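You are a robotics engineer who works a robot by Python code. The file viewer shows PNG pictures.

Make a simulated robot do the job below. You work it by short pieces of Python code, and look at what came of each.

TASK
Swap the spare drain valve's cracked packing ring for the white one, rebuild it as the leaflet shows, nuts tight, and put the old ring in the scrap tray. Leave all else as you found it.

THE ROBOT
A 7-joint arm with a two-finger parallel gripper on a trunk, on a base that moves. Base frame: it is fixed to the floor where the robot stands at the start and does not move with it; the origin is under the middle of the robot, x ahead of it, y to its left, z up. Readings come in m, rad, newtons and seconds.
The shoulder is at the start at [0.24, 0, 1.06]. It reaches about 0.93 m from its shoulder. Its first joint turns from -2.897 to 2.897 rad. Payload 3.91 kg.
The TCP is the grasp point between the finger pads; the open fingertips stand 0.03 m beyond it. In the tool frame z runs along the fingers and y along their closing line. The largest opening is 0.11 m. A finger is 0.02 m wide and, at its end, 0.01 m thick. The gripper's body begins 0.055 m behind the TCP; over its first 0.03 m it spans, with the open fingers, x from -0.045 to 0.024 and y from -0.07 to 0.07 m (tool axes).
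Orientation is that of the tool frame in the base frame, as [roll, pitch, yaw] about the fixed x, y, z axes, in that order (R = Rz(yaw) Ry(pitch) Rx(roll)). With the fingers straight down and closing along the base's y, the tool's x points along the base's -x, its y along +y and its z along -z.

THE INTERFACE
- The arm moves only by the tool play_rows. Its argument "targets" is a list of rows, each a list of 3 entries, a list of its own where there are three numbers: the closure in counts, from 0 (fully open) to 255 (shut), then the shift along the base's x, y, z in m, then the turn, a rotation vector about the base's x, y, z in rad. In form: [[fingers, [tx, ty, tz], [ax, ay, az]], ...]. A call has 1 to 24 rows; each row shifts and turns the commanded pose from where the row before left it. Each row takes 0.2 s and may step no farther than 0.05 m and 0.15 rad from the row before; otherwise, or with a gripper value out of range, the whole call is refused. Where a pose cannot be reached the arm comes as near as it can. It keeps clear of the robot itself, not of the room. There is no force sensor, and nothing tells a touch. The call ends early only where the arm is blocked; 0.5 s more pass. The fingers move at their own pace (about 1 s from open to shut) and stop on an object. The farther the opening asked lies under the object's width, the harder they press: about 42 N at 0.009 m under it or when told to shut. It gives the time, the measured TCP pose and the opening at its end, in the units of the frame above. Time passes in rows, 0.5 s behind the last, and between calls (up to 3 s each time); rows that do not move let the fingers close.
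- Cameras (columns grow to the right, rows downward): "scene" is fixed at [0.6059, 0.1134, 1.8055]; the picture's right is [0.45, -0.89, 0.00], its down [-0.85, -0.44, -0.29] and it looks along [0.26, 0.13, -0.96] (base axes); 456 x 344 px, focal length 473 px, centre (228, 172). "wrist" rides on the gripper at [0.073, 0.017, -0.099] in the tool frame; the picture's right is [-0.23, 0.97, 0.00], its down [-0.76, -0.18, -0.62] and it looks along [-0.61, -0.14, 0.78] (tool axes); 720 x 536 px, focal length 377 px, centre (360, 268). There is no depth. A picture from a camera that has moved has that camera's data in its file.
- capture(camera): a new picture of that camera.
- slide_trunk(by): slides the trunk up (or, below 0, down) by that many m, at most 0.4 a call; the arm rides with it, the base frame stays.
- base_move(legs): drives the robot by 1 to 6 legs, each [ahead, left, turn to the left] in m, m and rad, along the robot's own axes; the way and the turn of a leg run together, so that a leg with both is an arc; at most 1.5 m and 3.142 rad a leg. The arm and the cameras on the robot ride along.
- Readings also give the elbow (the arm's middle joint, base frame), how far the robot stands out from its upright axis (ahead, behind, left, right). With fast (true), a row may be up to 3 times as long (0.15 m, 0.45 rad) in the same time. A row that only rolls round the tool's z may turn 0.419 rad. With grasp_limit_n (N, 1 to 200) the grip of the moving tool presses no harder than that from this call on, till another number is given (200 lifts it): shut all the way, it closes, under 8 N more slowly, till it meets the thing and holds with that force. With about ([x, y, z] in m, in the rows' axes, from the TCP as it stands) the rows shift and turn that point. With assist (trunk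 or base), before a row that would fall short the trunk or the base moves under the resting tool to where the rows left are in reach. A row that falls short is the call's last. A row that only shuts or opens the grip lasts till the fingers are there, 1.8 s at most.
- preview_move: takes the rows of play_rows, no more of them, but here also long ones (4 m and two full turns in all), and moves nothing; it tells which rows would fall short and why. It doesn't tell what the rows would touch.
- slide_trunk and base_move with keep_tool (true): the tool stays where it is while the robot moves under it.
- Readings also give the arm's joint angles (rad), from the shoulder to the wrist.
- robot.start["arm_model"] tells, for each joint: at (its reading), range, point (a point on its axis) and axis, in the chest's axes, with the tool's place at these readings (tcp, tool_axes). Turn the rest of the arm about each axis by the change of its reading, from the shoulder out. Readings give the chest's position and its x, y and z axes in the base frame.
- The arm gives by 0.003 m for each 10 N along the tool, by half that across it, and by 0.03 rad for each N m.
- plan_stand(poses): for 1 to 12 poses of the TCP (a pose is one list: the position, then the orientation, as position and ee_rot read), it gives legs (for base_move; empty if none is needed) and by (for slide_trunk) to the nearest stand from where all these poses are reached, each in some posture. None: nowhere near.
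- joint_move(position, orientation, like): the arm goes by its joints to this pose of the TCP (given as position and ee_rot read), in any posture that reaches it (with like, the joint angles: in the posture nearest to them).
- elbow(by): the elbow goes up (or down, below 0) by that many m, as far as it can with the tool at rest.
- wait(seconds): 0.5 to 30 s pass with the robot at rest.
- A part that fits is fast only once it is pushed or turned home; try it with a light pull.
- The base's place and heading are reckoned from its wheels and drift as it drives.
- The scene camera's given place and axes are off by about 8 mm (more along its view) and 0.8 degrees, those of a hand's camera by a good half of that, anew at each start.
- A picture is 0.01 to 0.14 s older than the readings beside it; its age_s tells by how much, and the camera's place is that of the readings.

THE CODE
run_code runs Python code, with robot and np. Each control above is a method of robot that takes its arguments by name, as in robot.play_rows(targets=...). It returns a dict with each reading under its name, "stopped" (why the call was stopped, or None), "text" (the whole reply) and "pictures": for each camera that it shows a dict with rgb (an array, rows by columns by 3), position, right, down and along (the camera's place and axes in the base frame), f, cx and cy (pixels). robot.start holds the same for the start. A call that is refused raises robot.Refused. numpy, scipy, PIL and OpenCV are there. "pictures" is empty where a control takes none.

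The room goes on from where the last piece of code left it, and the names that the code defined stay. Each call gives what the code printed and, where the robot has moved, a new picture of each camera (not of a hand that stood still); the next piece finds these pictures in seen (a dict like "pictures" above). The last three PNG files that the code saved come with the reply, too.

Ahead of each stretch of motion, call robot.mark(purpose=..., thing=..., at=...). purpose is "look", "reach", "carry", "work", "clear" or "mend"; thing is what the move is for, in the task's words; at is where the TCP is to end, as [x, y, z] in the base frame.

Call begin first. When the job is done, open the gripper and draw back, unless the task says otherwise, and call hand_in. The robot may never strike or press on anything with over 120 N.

Request:
begin()

```text
The code runs in /workdir/runs/start0.
time_s: 0.0
position: [0.5526, -0.0553, 1.155]
ee_rot: [3.141, -0.001, -3.141]
grip_width: 0.11
joint angles: [1.272, 1.88, -0.864, 2.04, -0.92, 1.998, -2.114]
elbow: [0.3652, -0.3138, 1.1906]
trunk travel left (down, up): [-0.575, 0.107]
robot x, y, heading: [-0.0012, -0.0001, 0.002]
stands out: [0.602, 0.34, 0.34, 0.381]
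chest position: [0.1403, -0.0005, 1.0603]
chest axes: [[1.0, 0.0, 0.0], [0.0, 1.0, 0.0], [0.0, 0.0, 1.0]]
at 0 s; pictures: scene, wrist
```

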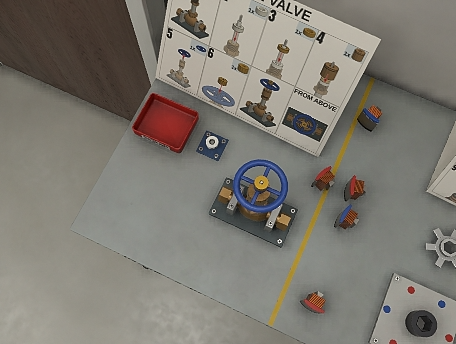

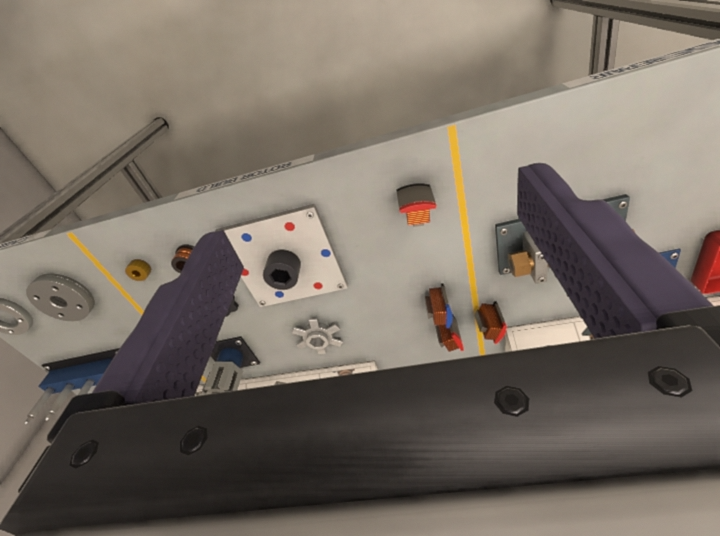

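```python
from PIL import Image
import json
print(robot.start.keys())
print(robot.start['text'])
print(robot.start['arm_model'])
p=robot.start['pictures']
for k in p: print(k,{a:b for a,b in p[k].items() if a!='rgb'})
im=Image.fromarray(p['scene']['rgb'])
im.crop((130,0,400,170)).resize((1620,1020),Image.LANCZOS).save('a.png')
im.crop((180,120,320,260)).resize((1120,1120),Image.LANCZOS).save('b.png')
```

```text
dict_keys(['stopped', 'text', 'time_s', 'position', 'ee_rot', 'grip_width', 'joint angles', 'elbow', 'trunk travel left (down, up)', 'robot x, y, heading', 'stands out', 'chest position', 'chest axes', 'pictures', 'arm_model'])
time_s: 0.0
position: [0.5526, -0.0553, 1.155]
ee_rot: [3.141, -0.001, -3.141]
grip_width: 0.11
joint angles: [1.272, 1.88, -0.864, 2.04, -0.92, 1.998, -2.114]
elbow: [0.3652, -0.3138, 1.1906]
trunk travel left (down, up): [-0.575, 0.107]
robot x, y, heading: [-0.0012, -0.0001, 0.002]
stands out: [0.602, 0.34, 0.34, 0.381]
chest position: [0.1403, -0.0005, 1.0603]
chest axes: [[1.0, 0.0, 0.0], [0.0, 1.0, 0.0], [0.0, 0.0, 1.0]]
{'at': [1.27304, 1.88024, -0.86324, 2.04064, -0.92014, 1.99788, -2.11307], 'range': [[-2.86234, 2.86234], [-1.15192, 2.16421], [-2.56563, 2.56563], [0.03491, 2.56563], [-2.86234, 2.86234], [-2.00713, 2.00713], [-3.00197, 3.00197]], 'point': [[0.1, 0.0, 0.1], [0.1, 0.0, 0.0], [0.1302, -0.0983, 0.0329], [0.2242, -0.3133, 0.1315], [0.2977, -0.2455, 0.1987], [0.4127, -0.0546, 0.3001], [0.4127, -0.0547, 0.2301]], 'axis': [[0.0, 0.0, -1.0], [-0.956, -0.2933, 0.0], [0.2794, -0.9106, 0.3046], [-0.6893, 0.0306, 0.7238], [0.4695, 0.7797, 0.4142], [-0.8565, 0.5161, -0.0007], [0.0006, -0.0003, -1.0]], 'slides': [False, False, False, False, False, False, False], 'tcp': [0.4128, -0.0547, 0.0951], 'tool_axes': [[-1.0, 0.0, -0.0006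], [0.0, 1.0, -0.0003], [0.0006, -0.0003, -1.0]]}
scene {'position': array([0.6059, 0.1134, 1.8055]), 'right': array([ 0.4547, -0.8906,  0.    ]), 'down': array([-0.8521, -0.4351, -0.2909]), 'along': array([ 0.2591,  0.1323, -0.9567]), 'f': 472.6, 'cx': 228.0, 'cy': 172.0, 'age_s': 0.084}
wrist {'position': array([ 0.4785, -0.0371,  1.2535]), 'right': array([2.282e-01, 9.736e-01, 7.000e-04]), 'down': array([ 0.7601, -0.1786,  0.6247]), 'along': array([ 0.6083, -0.142 , -0.7809]), 'f': 376.7, 'cx': 360.0, 'cy': 268.0, 'age_s': 0.037}
at 0 s; pictures: a.png, b.png
```

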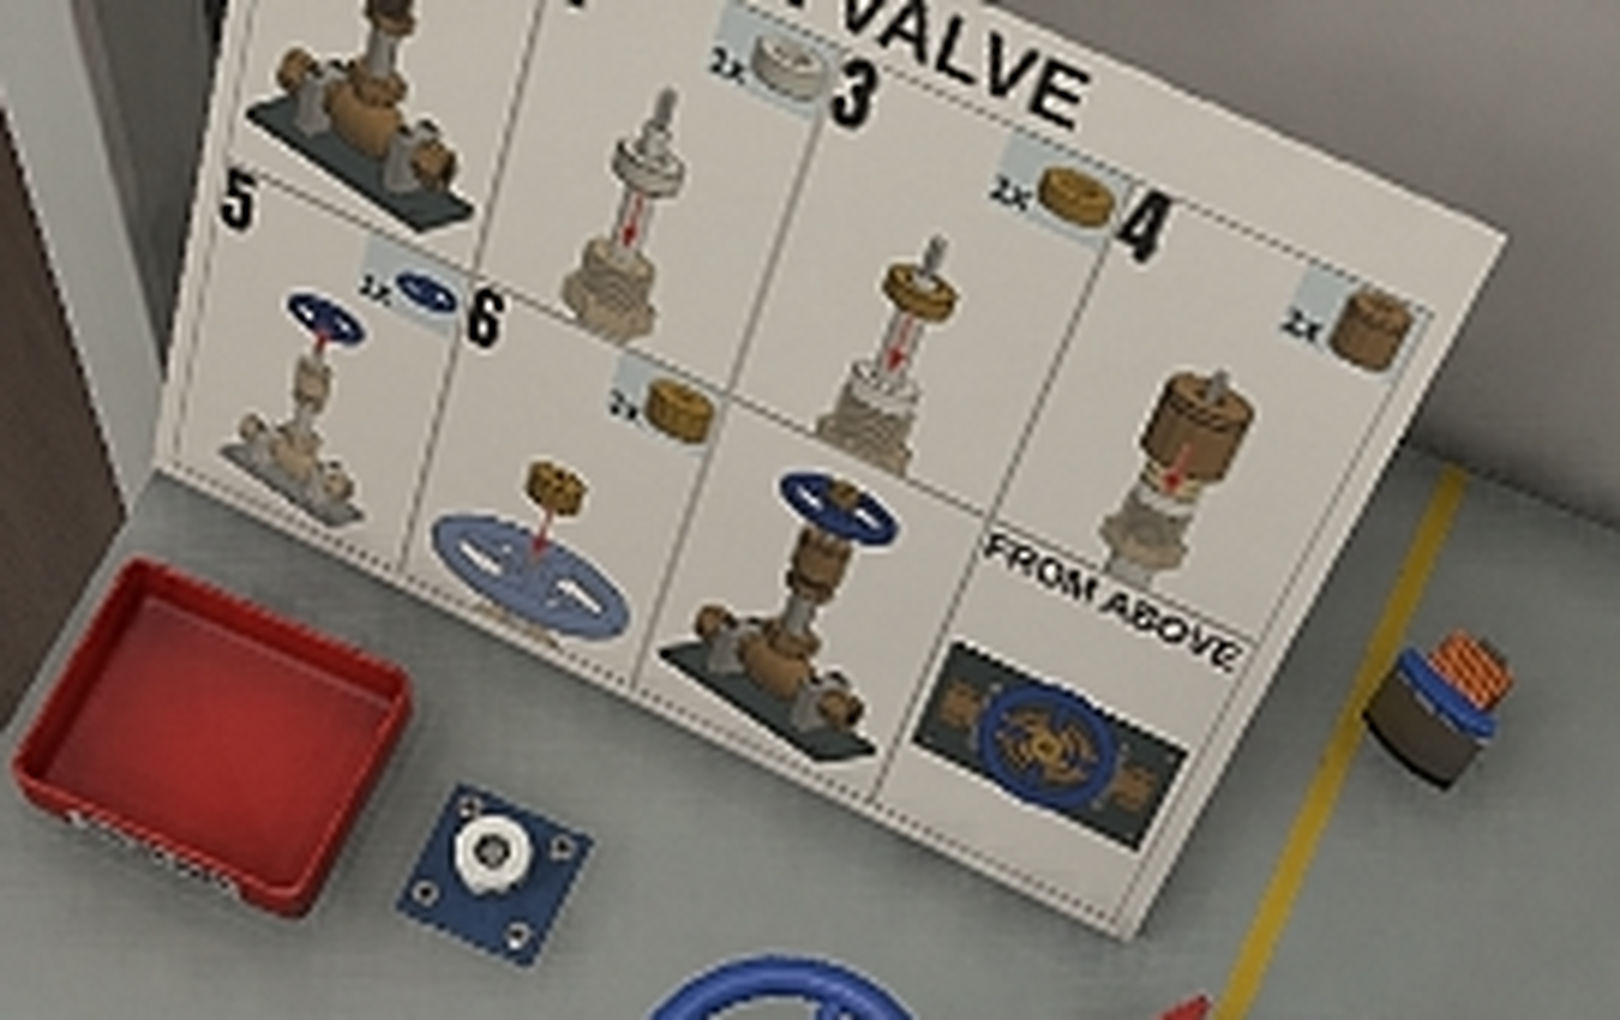

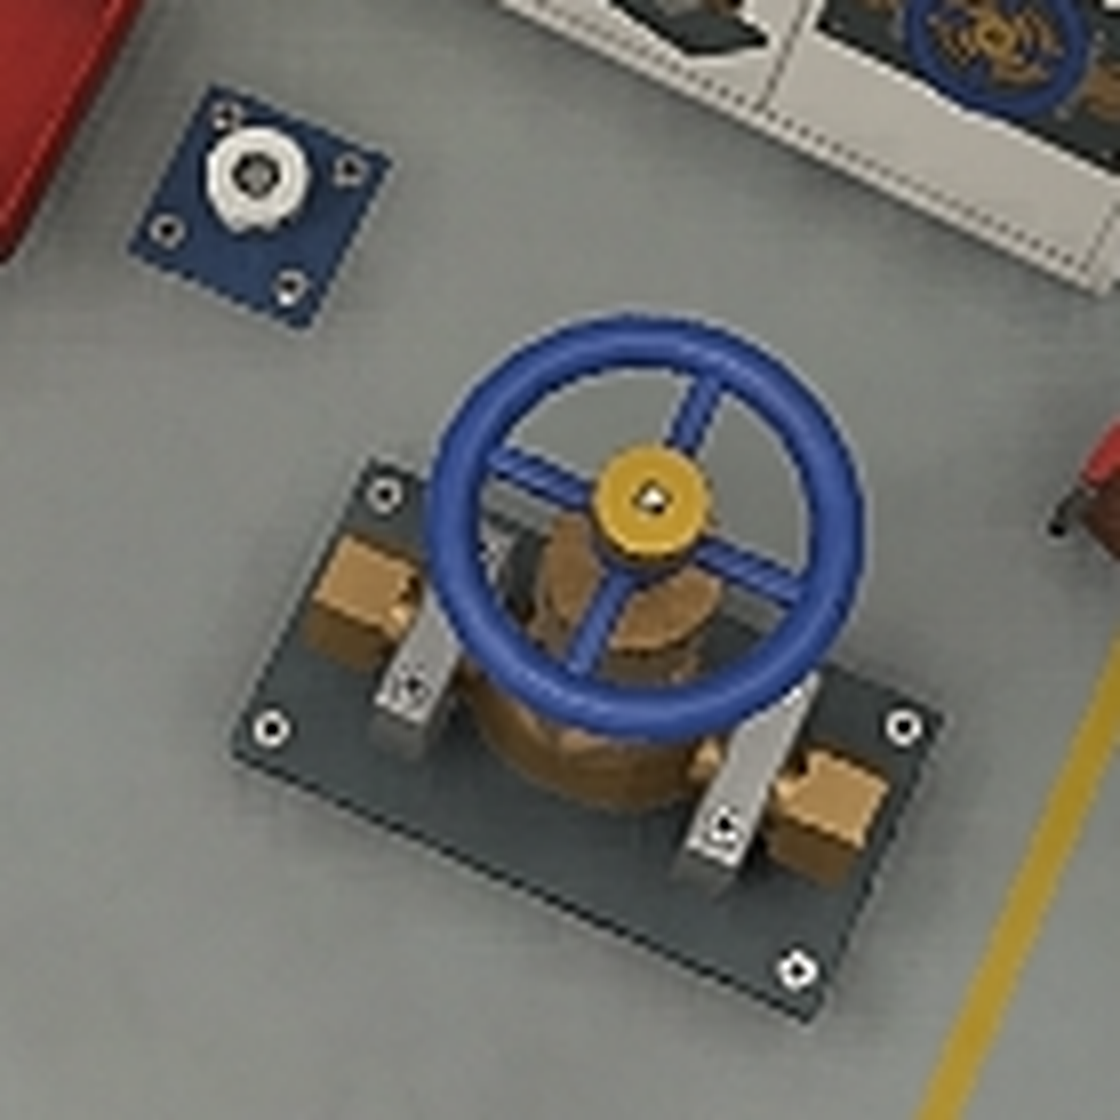

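```python
S0=p['scene'];W0=p['wrist']
def crop(pic,box,s,name,grid=True):
    from PIL import ImageDraw
    im=Image.fromarray(pic['rgb']).crop(box).resize(((box[2]-box[0])*s,(box[3]-box[1])*s),Image.BICUBIC)
    if grid:
        d=ImageDraw.Draw(im)
        st=10 if (box[2]-box[0])<=160 else 20
        for x in range((box[0]//st+1)*st,box[2],st):
            d.line([((x-box[0])*s,0),((x-box[0])*s,8)],fill=(255,255,0)); d.text(((x-box[0])*s+2,8),str(x),fill=(255,255,0))
        for y in range((box[1]//st+1)*st,box[3],st):
            d.line([(0,(y-box[1])*s),(8,(y-box[1])*s)],fill=(255,255,0)); d.text((10,(y-box[1])*s-5),str(y),fill=(255,255,0))
    im.save(name)
crop(W0,(470,150,720,380),5,'a.png')
crop(W0,(200,180,400,380),5,'b.png')
crop(S0,(330,220,456,344),8,'c.png')
```

```text
at 0 s; pictures: a.png, b.png, c.png
```

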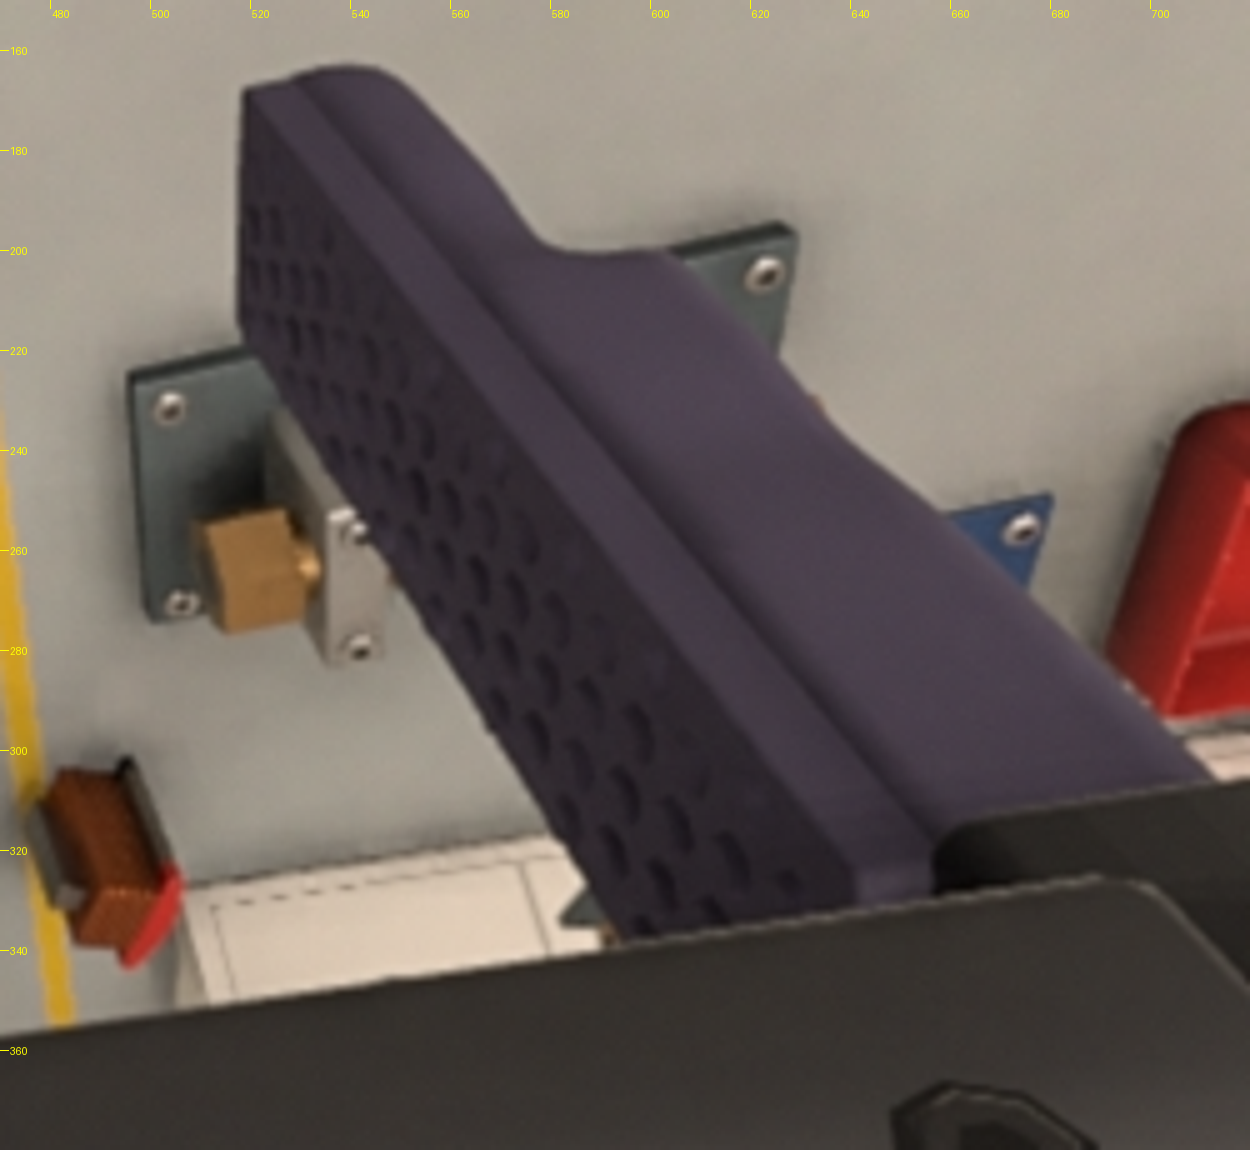

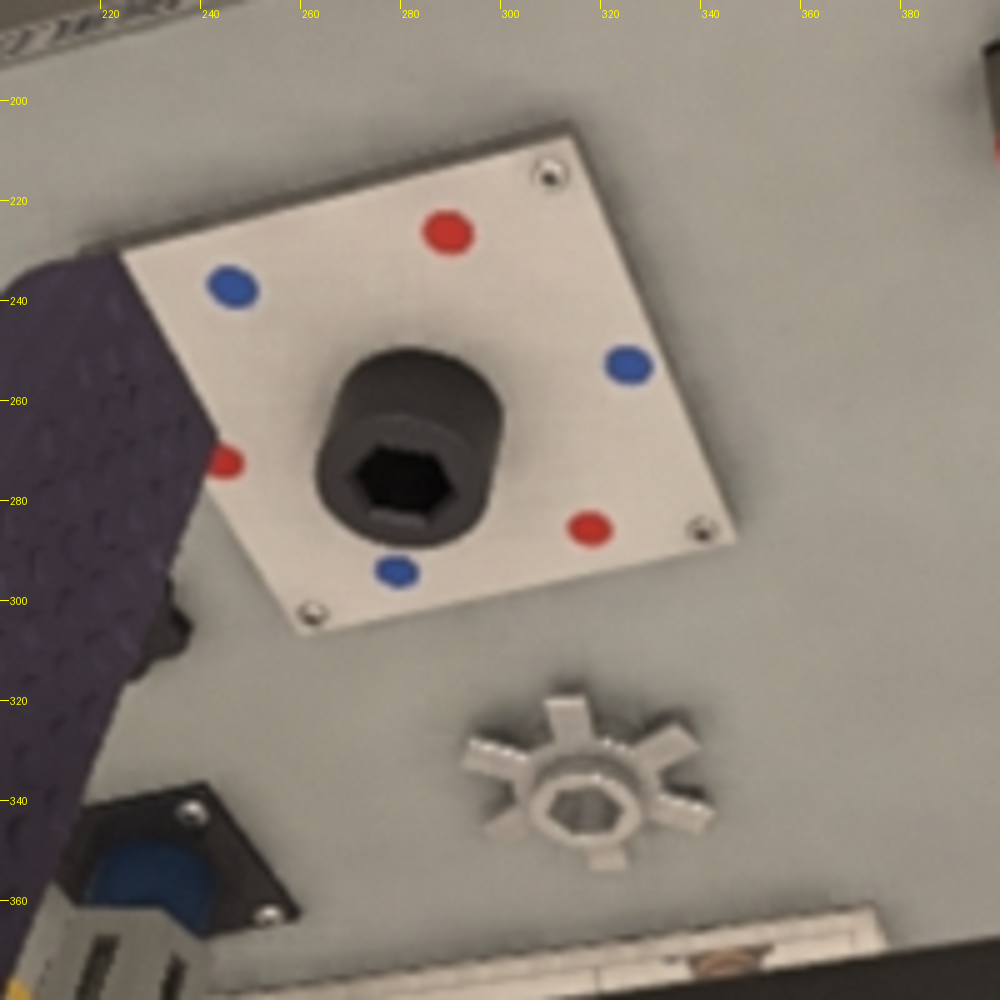

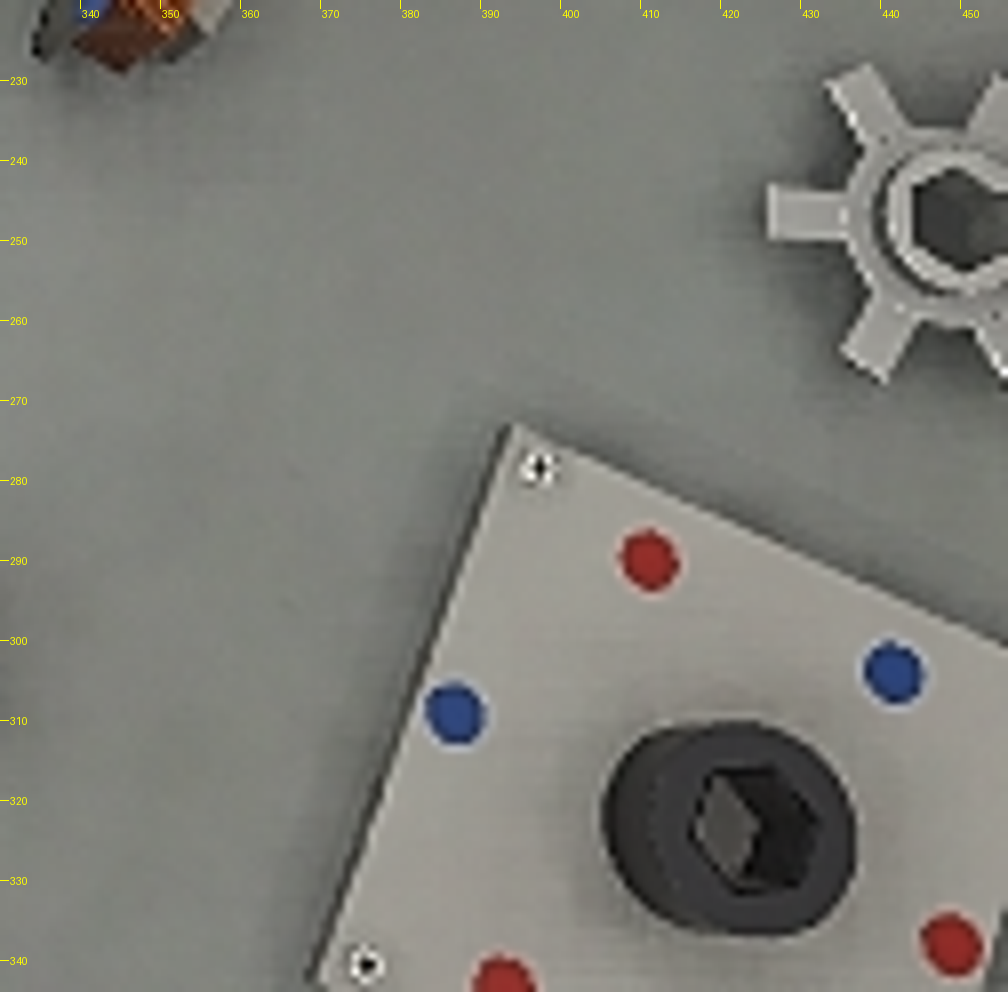

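```python
from scipy.spatial.transform import Rotation as Rot
np.set_printoptions(precision=4,suppress=True,linewidth=160)
def ray(pic,u,v):
    d=pic['along']+pic['right']*(u-pic['cx'])/pic['f']+pic['down']*(v-pic['cy'])/pic['f']
    return np.array(pic['position']),d/np.linalg.norm(d)
def proj(pic,P):
    q=np.array(P)-pic['position']; z=q@pic['along']
    return np.stack([pic['cx']+pic['f']*(q@pic['right'])/z,pic['cy']+pic['f']*(q@pic['down'])/z],-1)
def onz(pic,u,v,z):
    o,d=ray(pic,u,v); return o+d*(z-o[2])/d[2]
def tri(obs):
    A=np.zeros((3,3));b=np.zeros(3);R=[]
    for pic,u,v in obs:
        o,d=ray(pic,u,v);M=np.eye(3)-np.outer(d,d);A+=M;b+=M@o;R.append((o,M))
    P=np.linalg.solve(A,b)
    return P,np.array([np.linalg.norm(M@(P-o)) for o,M in R])
pairs={
'redA':((330+650/8,220+560/8),(200+590/5,180+528/5)),
'blueA':((330+456/8,220+713/8),(200+628/5,180+365/5)),
'blueB':((330+893/8,220+672/8),(200+397/5,180+571/5)),
'scr1':((330+539/8,220+467/8),(200+702/5,180+530/5)),
'scr2':((330+367/8,220+964/8),(200+550/5,180+175/5)),
'vFR':((180+797/8,120+970/8),(470+170/5,150+408/5)),
'vBR':((180+903/8,120+726/8),(470+181/5,150+603/5)),
'vFL':((180+271/8,120+729/8),(470+765/5,150+274/5)),
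'clamp':((180+724/8,120+826/8),(470+355/5,150+531/5)),
'blueFL':((180+167/8,120+230/8),(470+1023/5,150+529/5)),
}
for k,(a,b) in pairs.items(): print(k,*tri([(S0,*a),(W0,*b)]))
```

```text
redA [ 0.813  -0.1814  0.8478] [0.0043 0.0043]
blueA [ 0.7567 -0.152   0.8521] [0.0033 0.0033]
blueB [ 0.8155 -0.2423  0.8481] [0.0054 0.0054]
scr1 [ 0.8214 -0.1497  0.8475] [0.0037 0.0037]
scr2 [ 0.6929 -0.1523  0.859 ] [0.0033 0.0033]
vFR [0.7839 0.0851 0.8401] [0.0007 0.0007]
vBR [0.854  0.0882 0.8384] [0.0001 0.0001]
vFL [0.7807 0.2337 0.8335] [0.0021 0.0021]
clamp [0.8003 0.1174 0.882 ] [0.0008 0.0008]
blueFL [0.8926 0.326  0.8248] [0.0008 0.0008]
at 0 s; pictures: none, as the robot has not moved
```

```python
for k,(u,v,z) in {'benchFL':(71,231,.83),'benchF':(270,326,.83),'benchBL':(157,79,.83),'leafR':(318,156,.83),'trayFL':(132,129,.86),'trayFR':(181,153,.86),'trayBR':(199,114,.86),'trayBL':(152,92,.86),
 'ring':(212.2,141.8,.87),'ringbase':(212.4,145.8,.835),'vc':((213.9+292.9)/2,(211.1+210.8)/2,.84),'yl0':(272,325,.83),'yl1':(372,80,.83)}.items(): print(k,onz(S0,u,v,z))
for z in (.95,.98,1.0,1.02,1.05): print(z,onz(S0,261.4,182.1,z), np.linalg.norm(onz(S0,180+428/8,120+520/8,z)-onz(S0,180+866/8,120+530/8,z)))
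down=[np.pi,0,np.pi]
print(robot.plan_stand(poses=[[.82,.16,1.12]+down,[.92,.30,.87]+down,[.92,.42,.92]+down,[.70,.3,.86]+down,[.70,.1,.86]+down]))
```

```text
benchFL [0.6075 0.4806 0.83  ]
benchF [0.6262 0.0312 0.83  ]
benchBL [0.9947 0.4949 0.83  ]
leafR [0.9918 0.0901 0.83  ]
trayFL [0.8542 0.472  0.86  ]
trayFR [0.8542 0.3519 0.86  ]
trayBR [0.9506 0.3601 0.86  ]
trayBL [0.95   0.4772 0.86  ]
ring [0.9034 0.3027 0.87  ]
ringbase [0.9065 0.3051 0.835 ]
vc [0.8159 0.1612 0.84  ]
yl0 [0.6296 0.0285 0.83  ]
yl1 [1.2166 0.0545 0.83  ]
0.95 [0.8485 0.1668 0.95  ] 0.10266942150513995
0.98 [0.84   0.1649 0.98  ] 0.09906909111922034
1.0 [0.8343 0.1636 1.    ] 0.09666887086194066
1.02 [0.8286 0.1624 1.02  ] 0.0942686506046609
1.05 [0.8201 0.1605 1.05  ] 0.09066832021874129
{'stopped': None, 'text': 'legs: [[0.15, 0.225, 0.0]]\nby: 0.0', 'legs': [[0.15, 0.225, 0.0]], 'by': 0.0, 'pictures': {}}
at 0 s; pictures: scene, wrist
```

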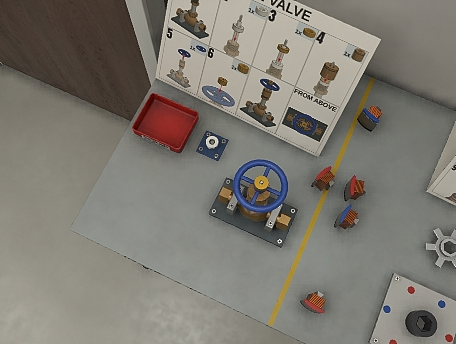

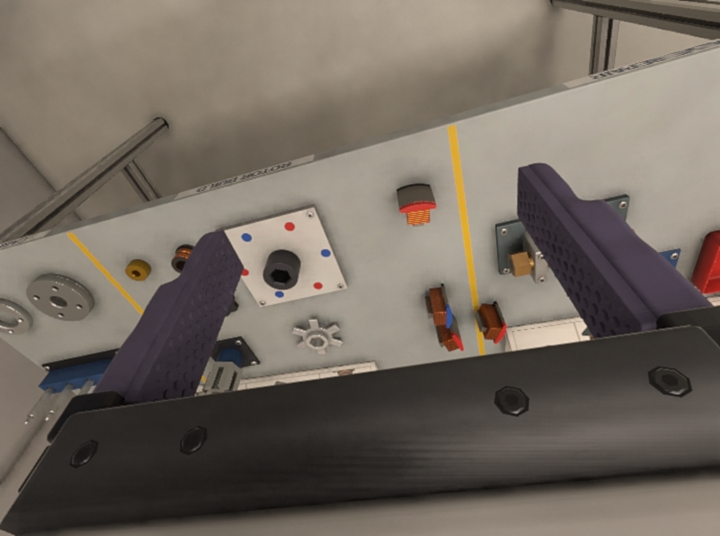

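```python
robot.mark(purpose="reach",thing="spare drain valve's wheel nut",at=[0.70,0.17,1.155])
r=robot.base_move(legs=[[0.15,0.225,0.0]])
print(r['text'])
```

```text
time_s: 2.5
position: [0.7025, 0.166, 1.1542]
ee_rot: [-3.141, 0.001, 3.137]
grip_width: 0.11
joint angles: [1.272, 1.88, -0.864, 2.04, -0.92, 1.998, -2.114]
elbow: [0.5165, -0.0939, 1.1944]
trunk travel left (down, up): [-0.575, 0.107]
robot x, y, heading: [0.1481, 0.2203, -0.004]
stands out: [0.602, 0.34, 0.34, 0.381]
chest position: [0.2902, 0.2214, 1.0605]
chest axes: [[1.0, -0.0026, 0.0003], [0.0026, 1.0, 0.0005], [-0.0003, -0.0005, 1.0]]
at 2 s; pictures: scene, wrist
```

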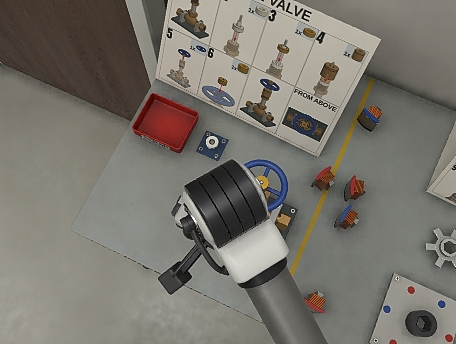

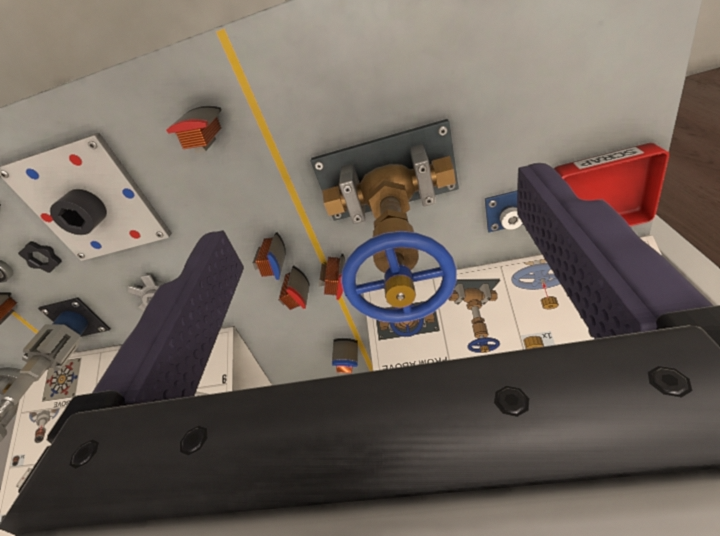

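```python
W1=seen['wrist'];S1=seen['scene']
print({a:b for a,b in W1.items() if a!='rgb'})
crop(W1,(300,110,470,340),6,'a.png')
crop(W1,(360,250,440,330),12,'b.png')
Image.fromarray(W1['rgb']).crop((360,130,690,380)).rotate(180).resize((1320,1000),Image.BICUBIC).save('c.png')
```

```text
{'position': array([0.6285, 0.1832, 1.2543]), 'right': array([0.2301, 0.9731, 0.0016]), 'down': array([ 0.7601, -0.1807,  0.6243]), 'along': array([ 0.6078, -0.1424, -0.7812]), 'f': 376.7, 'cx': 360.0, 'cy': 268.0, 'age_s': 0.047}
at 2 s; pictures: a.png, b.png, c.png
```

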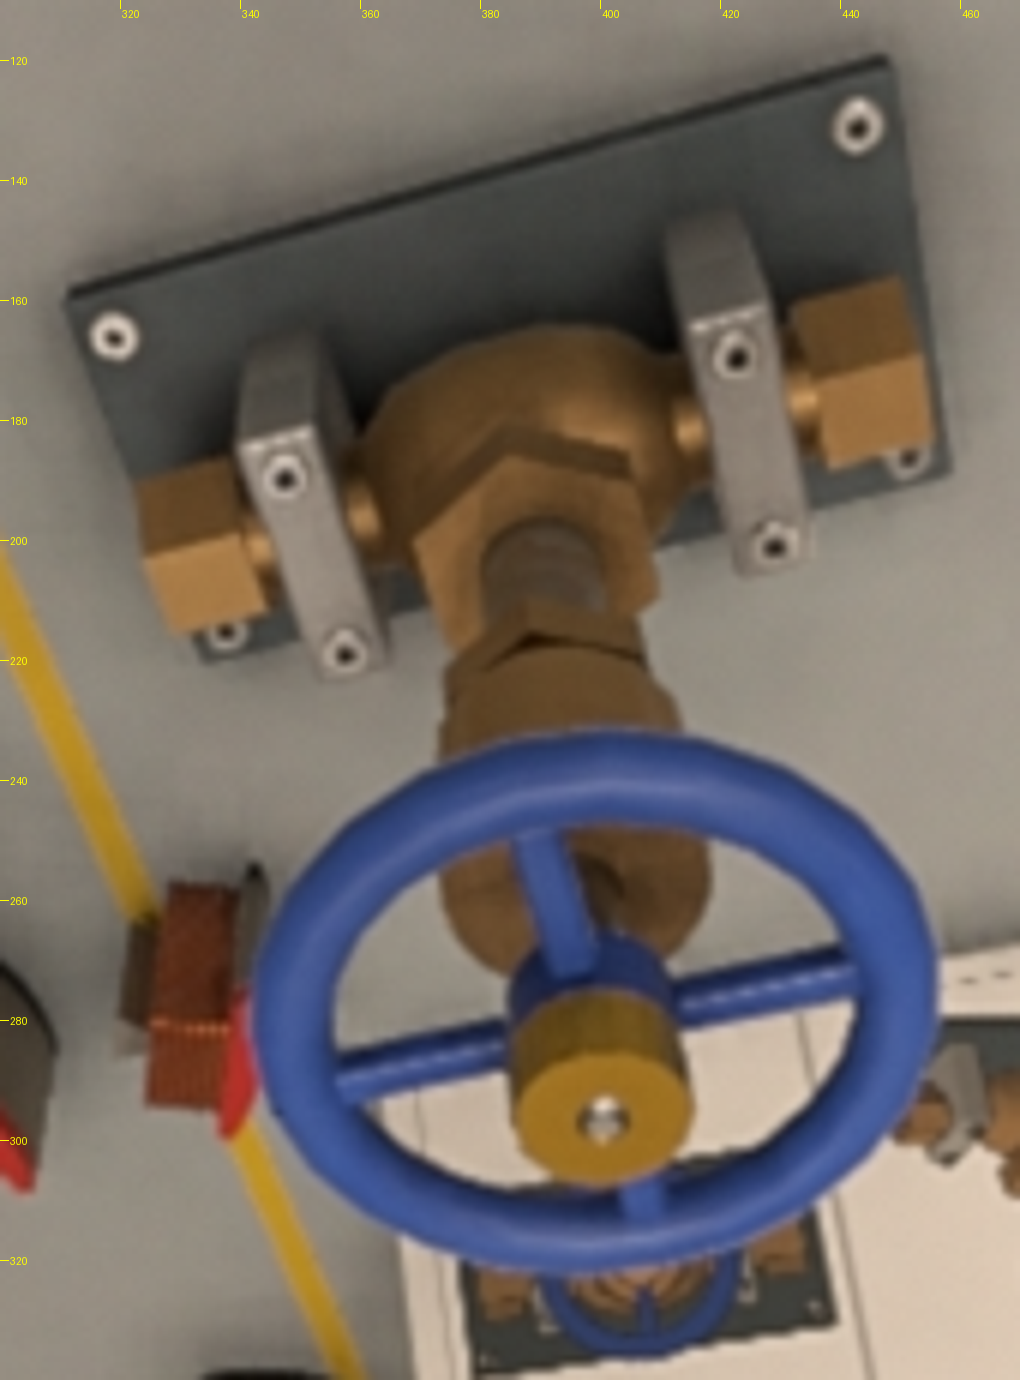

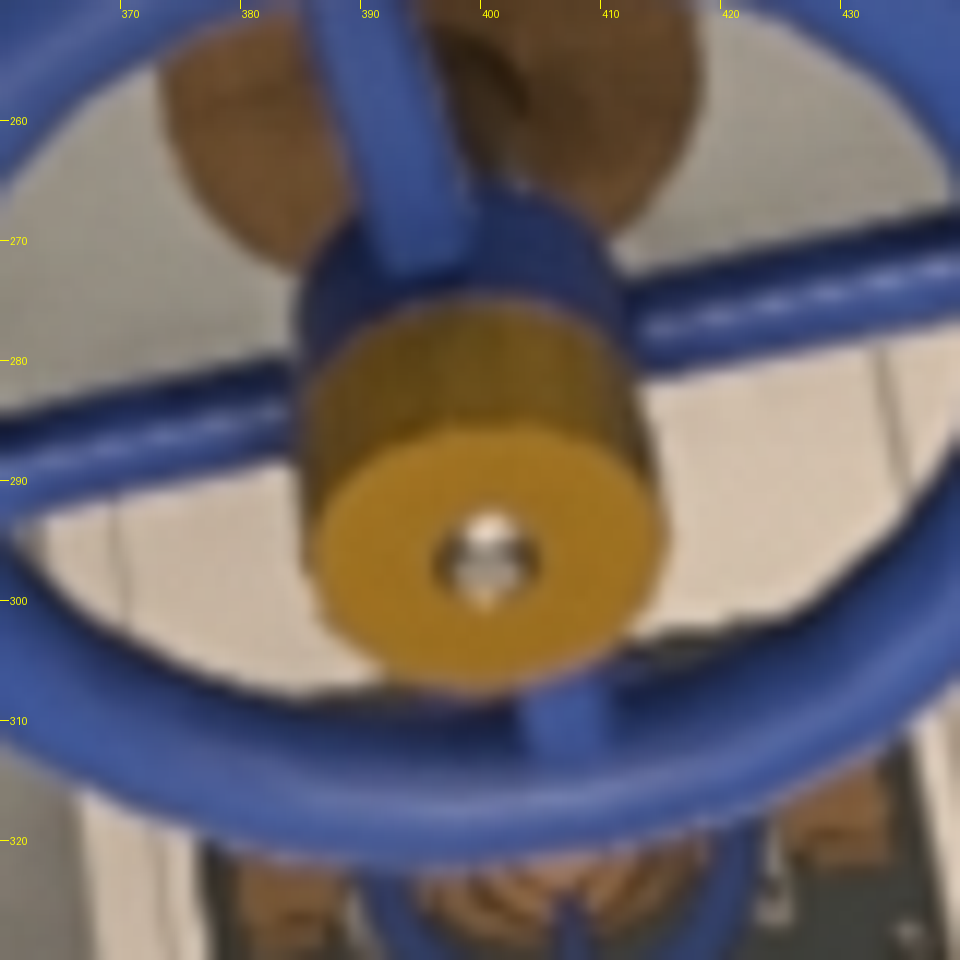

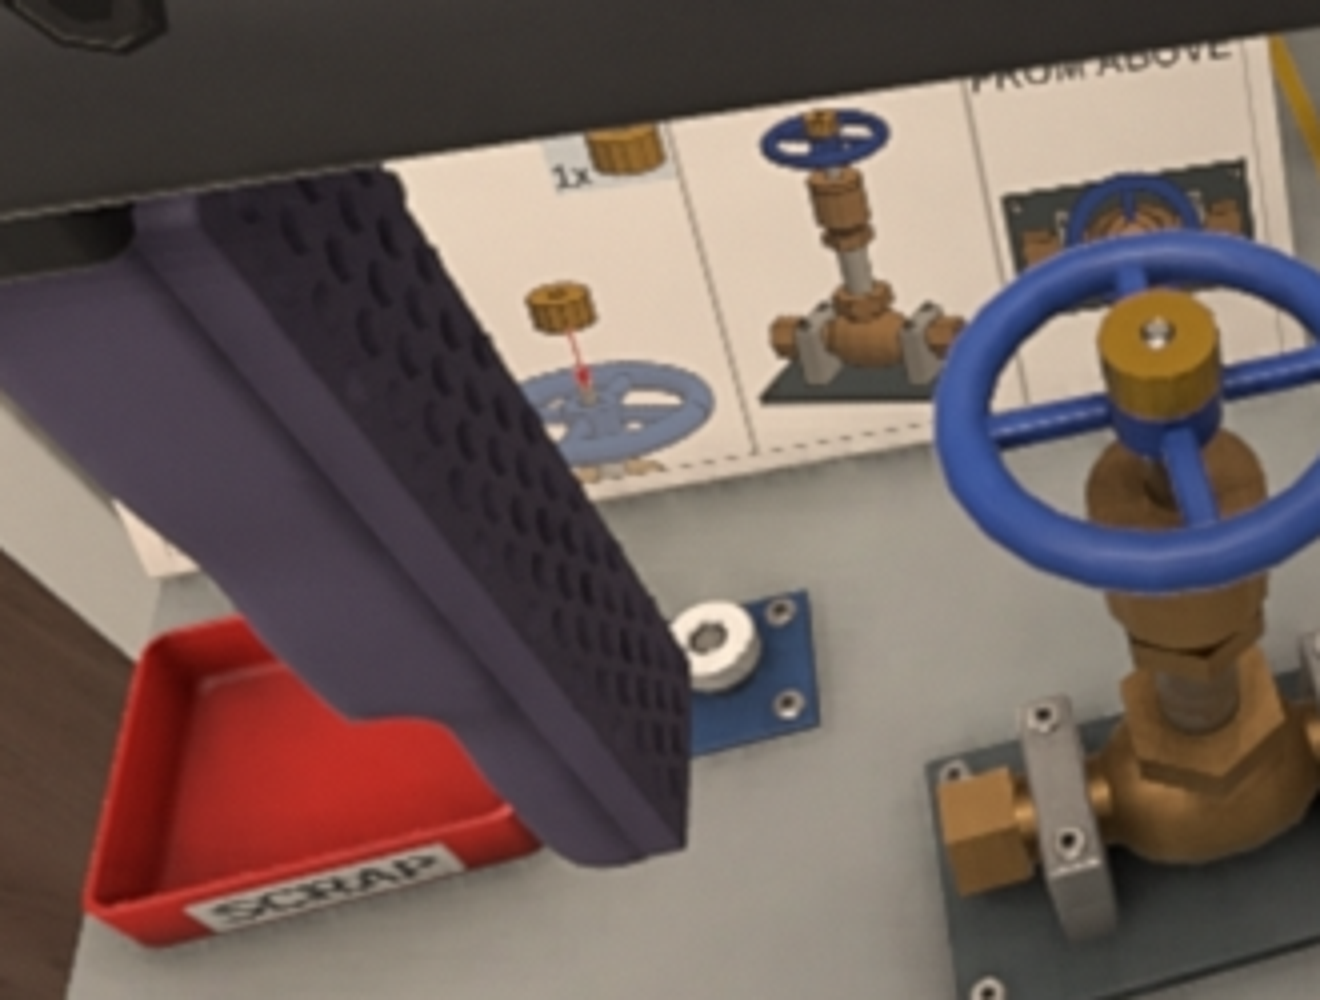

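```python
from scipy.optimize import least_squares
def Rof(e): return Rot.from_euler('xyz',e).as_matrix()
def Cm(pic): return np.array([pic['right'],pic['down'],pic['along']]).T
for pic,rr in ((W0,robot.start),(W1,r)):
    R=Rof(rr['ee_rot']); print(R.T@(pic['position']-np.array(rr['position'])), '\n',R.T@Cm(pic))
PICS={'S0':S0,'W0':W0,'W1':W1}
OBS=[]
def ob(pic,name,u,v,s=0.4): OBS.append((pic,name,u,v,s))
for k,(a,b) in pairs.items(): ob('S0',k,*a); ob('W0',k,*b)
c=lambda x,y:(300+x/6,110+y/6)
ob('W1','vFR',*c(114,337));ob('W1','vFL',*c(858,127));ob('W1','vBR',*c(226,631));ob('W1','vBL',*c(908,457))
ob('W1','clamp',*c(285,478));ob('W1','clampBR',*c(346,654));ob('W1','clampFL',*c(736,357));ob('W1','clampBL',*c(775,546))
ob('W1','nut',360+488/12,250+558/12)
c=lambda x,y:(180+x/8,120+y/8)
ob('S0','nut',*c(652,499));ob('S0','vBL',*c(384,493));ob('S0','clampFL',*c(411,686))
ob('S0','ring',*c(257,176));ob('S0','blueFR',*c(290,287));ob('S0','blueBR',*c(349,169))
c=lambda x,y:(470+x/5,150+y/5)
ob('W0','clampBR',*c(360,648))
c=lambda x,y:(690-x/4,380-y/4)
ob('W1','blueFR',*c(787,704));ob('W1','blueBR',*c(780,611));ob('W1','ring',*c(708,637),0.7)
crop(W1,(0,120,180,280),7,'a.png')
```

```text
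[ 0.0742  0.0183 -0.0984] 
 [[-0.2288 -0.7594 -0.609 ]
 [ 0.9735 -0.1787 -0.1428]
 [-0.0004 -0.6256  0.7802]]
[ 0.074   0.0168 -0.1002] 
 [[-0.2256 -0.7615 -0.6077]
 [ 0.9741 -0.1776 -0.1391]
 [-0.002  -0.6234  0.7819]]
at 2 s; pictures: a.png
```

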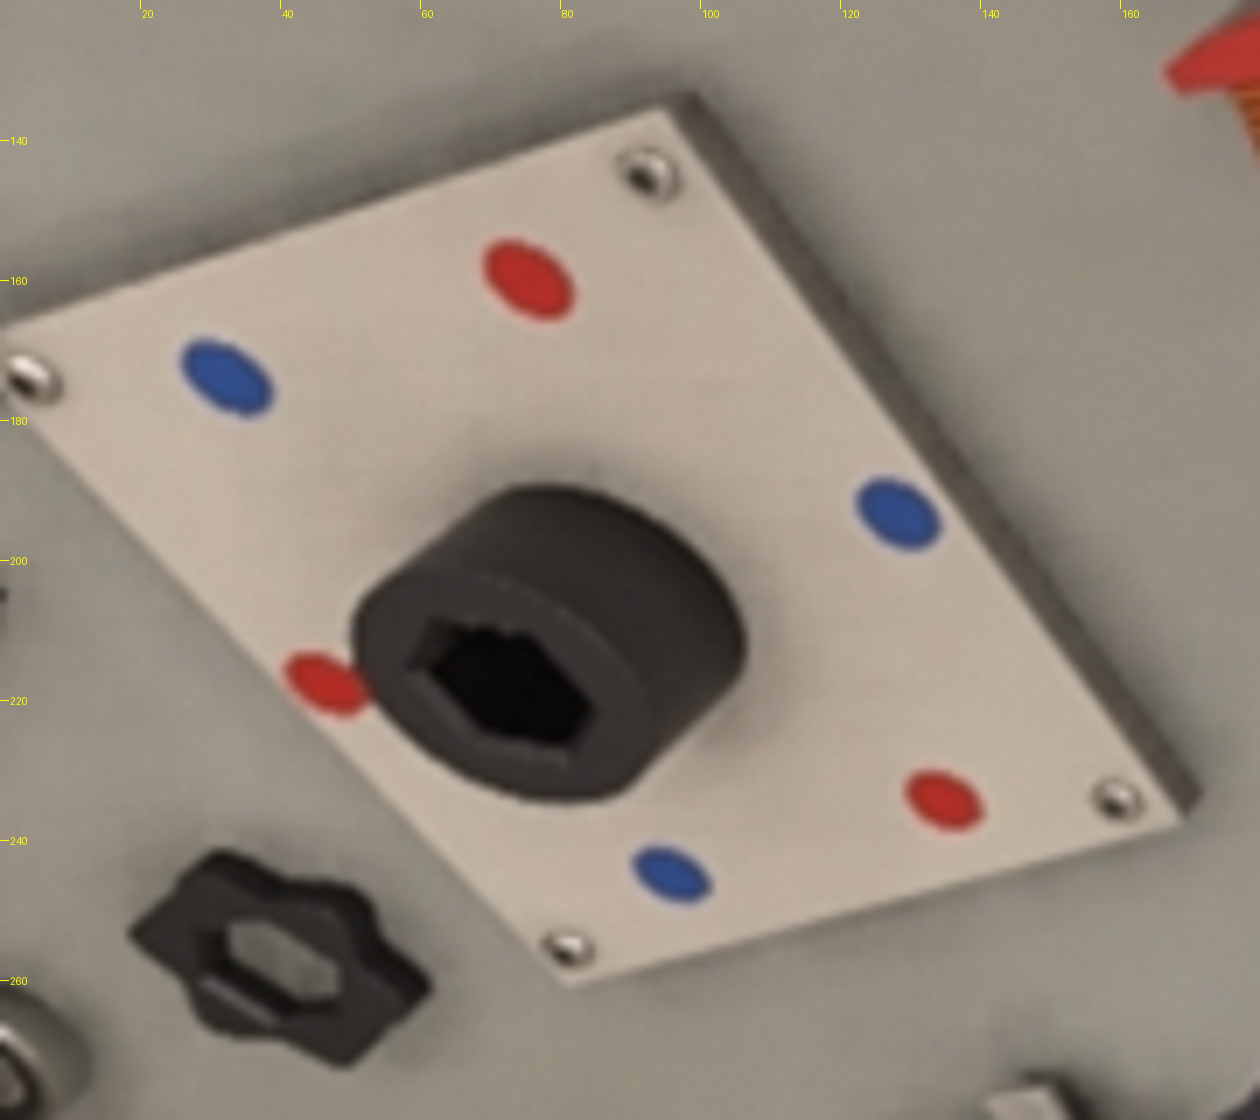

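```python
c=lambda x,y:(x/7,120+y/7)
ob('W1','redA',*c(944,800));ob('W1','blueA',*c(898,513));ob('W1','blueB',*c(672,874));ob('W1','scr1',*c(1114,801));ob('W1','scr2',*c(645,178))
ob('W1','redB',*c(529,279));ob('W1','blueC',*c(227,378))
c=lambda x,y:(200+x/5,180+y/5)
ob('W0','redB',*c(448,232));ob('W0','blueC',*c(233,287))
LEVEL=[['vFR','vFL','vBR','vBL'],['clamp','clampBR','clampFL','clampBL'],['redA','redB','blueA','blueB','blueC'],['blueFL','blueFR','blueBR']]
def corr(pic,x):
    # x: shift and turn in the camera's own axes
    C=Cm(pic); U,_,Vt=np.linalg.svd(C); C=U@Vt
    C2=C@Rot.from_rotvec(x[3:6]).as_matrix()
    q=dict(pic); q['position']=pic['position']+C@x[:3]; q['right'],q['down'],q['along']=C2.T
    return q
def world(pic,x):
    R=Rot.from_rotvec([0,0,x[2]]).as_matrix(); q=dict(pic)
    q['position']=R@pic['position']+np.array([x[0],x[1],0])
    for k in('right','down','along'): q[k]=R@pic[k]
    return q
def BA(verbose=True,AX=[]):
    global CAL,PT,CP
    names=sorted({o[1] for o in OBS}); names=[n for n in names if sum(o[1]==n for o in OBS)>1]
    wp=[k for k in PICS if k[0]=='W']
    P0=np.array([tri([(PICS[o[0]],o[2],o[3]) for o in OBS if o[1]==n])[0] for n in names])
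    def unpack(x):
        cams={}
        for k in PICS:
            if k[0]=='S': cams[k]=world(corr(PICS[k],x[0:6]),x[12:15])
            else:
                i=15+6*wp.index(k); cams[k]=corr(PICS[k],x[6:12]+x[i:i+6])
                if k=='W0': cams[k]=world(cams[k],x[12:15])
        return cams,dict(zip(names,x[15+6*len(wp):].reshape(-1,3)))
    def res(x):
        cams,P=unpack(x); R=[]
        for k,n,u,v,s in OBS:
            if n in P: R+=list((proj(cams[k],P[n])-[u,v])/s)
        R+=list(x[0:6]/[.006,.006,.012,.01,.01,.01])+list(x[6:12]/[.003,.003,.004,.006,.006,.006])+list(x[12:15]/[.006,.006,.008])
        R+=list((x[15:15+6*len(wp)].reshape(-1,6)/[.0004,.0004,.0004,.0012,.0012,.0012]).ravel())
        for L in LEVEL:
            z=np.array([P[n][2] for n in L if n in P]); R+=list((z-z.mean())/.0003)
        for L,Q in AX:
            for n in Q: R+=list((P[n][:2]-np.mean([P[m][:2] for m in L],0))/.0003)
        return np.array(R)
    x0=np.r_[np.zeros(15+6*len(wp)),P0.ravel()]
    s=least_squares(res,x0,x_scale=0.001,loss='soft_l1',f_scale=2)
    CP,PT=unpack(s.x); CAL=s.x[:15]
    cov=np.linalg.inv(s.jac.T@s.jac); sd=np.sqrt(np.diag(cov))
    if verbose:
        print('cost',s.cost,'n',len(s.fun)-len(s.x)); print('scene',CAL[:6],'\nwrist',CAL[6:12],sd[6:12],'\nodo',CAL[12:15])
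        for i,n in enumerate(names): print(n,PT[n],sd[15+6*len(wp)+3*i:][:3])
        for k,n,u,v,sg in OBS:
            if n in PT:
                e=proj(CP[k],PT[n])-[u,v]
                if np.abs(e).max()>2*sg: print('big',k,n,e)
AX=[(['vFR','vFL','vBR','vBL'],['nut'])]
BA(AX=AX)
```

```text
cost 6.867110926664017 n 54
scene [-0.0018 -0.0024  0.007   0.0089  0.0042 -0.0133] 
wrist [-0.0008 -0.     -0.0006 -0.0014 -0.0051  0.0007] [0.0028 0.0029 0.0038 0.0042 0.0038 0.0044] 
odo [0.0003 0.0005 0.0001]
blueA [ 0.7796 -0.161   0.8181] [0.0046 0.0061 0.0079]
blueB [ 0.8402 -0.2548  0.8181] [0.0053 0.0073 0.0079]
blueBR [0.9467 0.2975 0.811 ] [0.0058 0.0037 0.0084]
blueC [ 0.7285 -0.2606  0.8181] [0.0046 0.0073 0.0079]
blueFL [0.9074 0.3333 0.811 ] [0.0055 0.0039 0.0084]
blueFR [0.9086 0.2957 0.811 ] [0.0054 0.0036 0.0084]
clamp [0.8167 0.1214 0.8654] [0.0043 0.0033 0.0073]
clampBR [0.8571 0.124  0.8656] [0.0046 0.0034 0.0073]
clampFL [0.8125 0.2077 0.8655] [0.0042 0.0031 0.0073]
nut [0.8341 0.1656 1.0357] [0.0044 0.0031 0.0052]
redA [ 0.8372 -0.1905  0.8181] [0.0051 0.0065 0.0079]
redB [ 0.7253 -0.1959  0.8181] [0.0044 0.0065 0.0079]
ring [0.9258 0.3145 0.8333] [0.0059 0.0039 0.0089]
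scr1 [ 0.845  -0.1569  0.819 ] [0.005  0.0061 0.0079]
scr2 [ 0.7141 -0.1631  0.8196] [0.0043 0.0061 0.0078]
vBL [0.8664 0.2433 0.8173] [0.0047 0.0032 0.0079]
vBR [0.8737 0.0917 0.8173] [0.0049 0.0036 0.0079]
vFL [0.7946 0.2397 0.8173] [0.0041 0.0031 0.0079]
vFR [0.8018 0.0883 0.8173] [0.0042 0.0035 0.0079]
at 2 s; pictures: none, as the robot has not moved
```

```python
AM=robot.start['arm_model']
def FK(q,rr=None):
    rr=rr or r
    R=np.eye(3);t=np.zeros(3)
    for i in range(7):
        a=np.array(AM['axis'][i]);a=a/np.linalg.norm(a);pp=np.array(AM['point'][i])
        Ri=Rot.from_rotvec(a*(q[i]-AM['at'][i])).as_matrix()
        t=t+R@(pp-Ri@pp);R=R@Ri
    Rc=np.array(rr['chest axes']).T
    return np.array(rr['chest position'])+Rc@(R@np.array(AM['tcp'])+t), Rc@R@np.array(AM['tool_axes']).T
R0=np.diag([-1.,1,-1])
def Rz(a): return Rot.from_rotvec([0,0,a]).as_matrix()
def IK(P,R,q0):
    q=np.array(q0,float)
    def f(q):
        p_,R_=FK(q); return np.r_[(p_-P)*1000,Rot.from_matrix(R_@R.T).as_rotvec()*300,(q-q0)*.3]
    return least_squares(f,q).x
q=np.array(r['joint angles'])
print(FK(q))
for P in ([.834,.166,1.11],[.834,.166,1.05],[.834,.166,1.0],[.72,.3,.84],[.72,.1,.84],[.926,.314,.86],[.92,.42,.88]):
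    print(P,IK(np.array(P),R0,q))
# sizes
def circ(pic,C,rad,n=60):
    a=np.linspace(0,2*np.pi,n); return proj(pic,np.array(C)+rad*np.c_[np.cos(a),np.sin(a),0*a])
def overlay(pic,box,s,name,curves=[],pts=[]):
    from PIL import ImageDraw
    crop(pic,box,s,name); im=Image.open(name); d=ImageDraw.Draw(im)
    cols=[(255,0,0),(0,255,0),(0,255,255),(255,0,255),(255,255,0),(255,255,255)]
    for i,cv in enumerate(curves):
        d.line([tuple((u-box[:2])*s) for u in np.array(cv)],fill=cols[i%6],width=1)
    for u in pts:
        x,y=(np.array(u)-box[:2])*s; d.line([(x-5,y),(x+5,y)],fill=(0,255,0)); d.line([(x,y-5),(x,y+5)],fill=(0,255,0))
    im.save(name)
N=PT['nut']
overlay(CP['W1'],(330,190,470,330),8,'a.png',[circ(CP['W1'],N,.012),circ(CP['W1'],N-[0,0,.013],.012),circ(CP['W1'],N-[0,0,.024],.012),circ(CP['W1'],N-[0,0,.019],.046),circ(CP['W1'],N-[0,0,.045],.02),circ(CP['W1'],N-[0,0,.085],.02)])
```

```text
(array([0.703 , 0.1658, 1.1556]), array([[-1.    ,  0.0013, -0.    ],
       [ 0.0013,  1.    ,  0.0006],
       [ 0.    ,  0.0006, -1.    ]]))
[0.834, 0.166, 1.11] [ 1.0452  1.8494 -1.1255  1.7547 -1.1914  1.9364 -2.3005]
[0.834, 0.166, 1.05] [ 1.0727  1.7643 -1.2021  1.8577 -1.2695  1.8603 -2.2789]
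[0.834, 0.166, 1.0] [ 1.0909  1.6972 -1.2779  1.923  -1.3461  1.7988 -2.2677]
[0.72, 0.3, 0.84] [ 0.9451  1.4814 -1.5842  2.3604 -1.6431  1.6254 -1.7304]
[0.72, 0.1, 0.84] [ 1.5121  1.5026 -1.5897  2.3218 -1.6337  1.6042 -2.3349]
[0.926, 0.314, 0.86] [ 0.6428  1.5381 -1.5296  1.636  -1.6008  1.6147 -2.1524]
[0.92, 0.42, 0.88] [ 0.4066  1.5716 -1.5103  1.5385 -1.5719  1.632  -2.0123]
at 2 s; pictures: a.png
```

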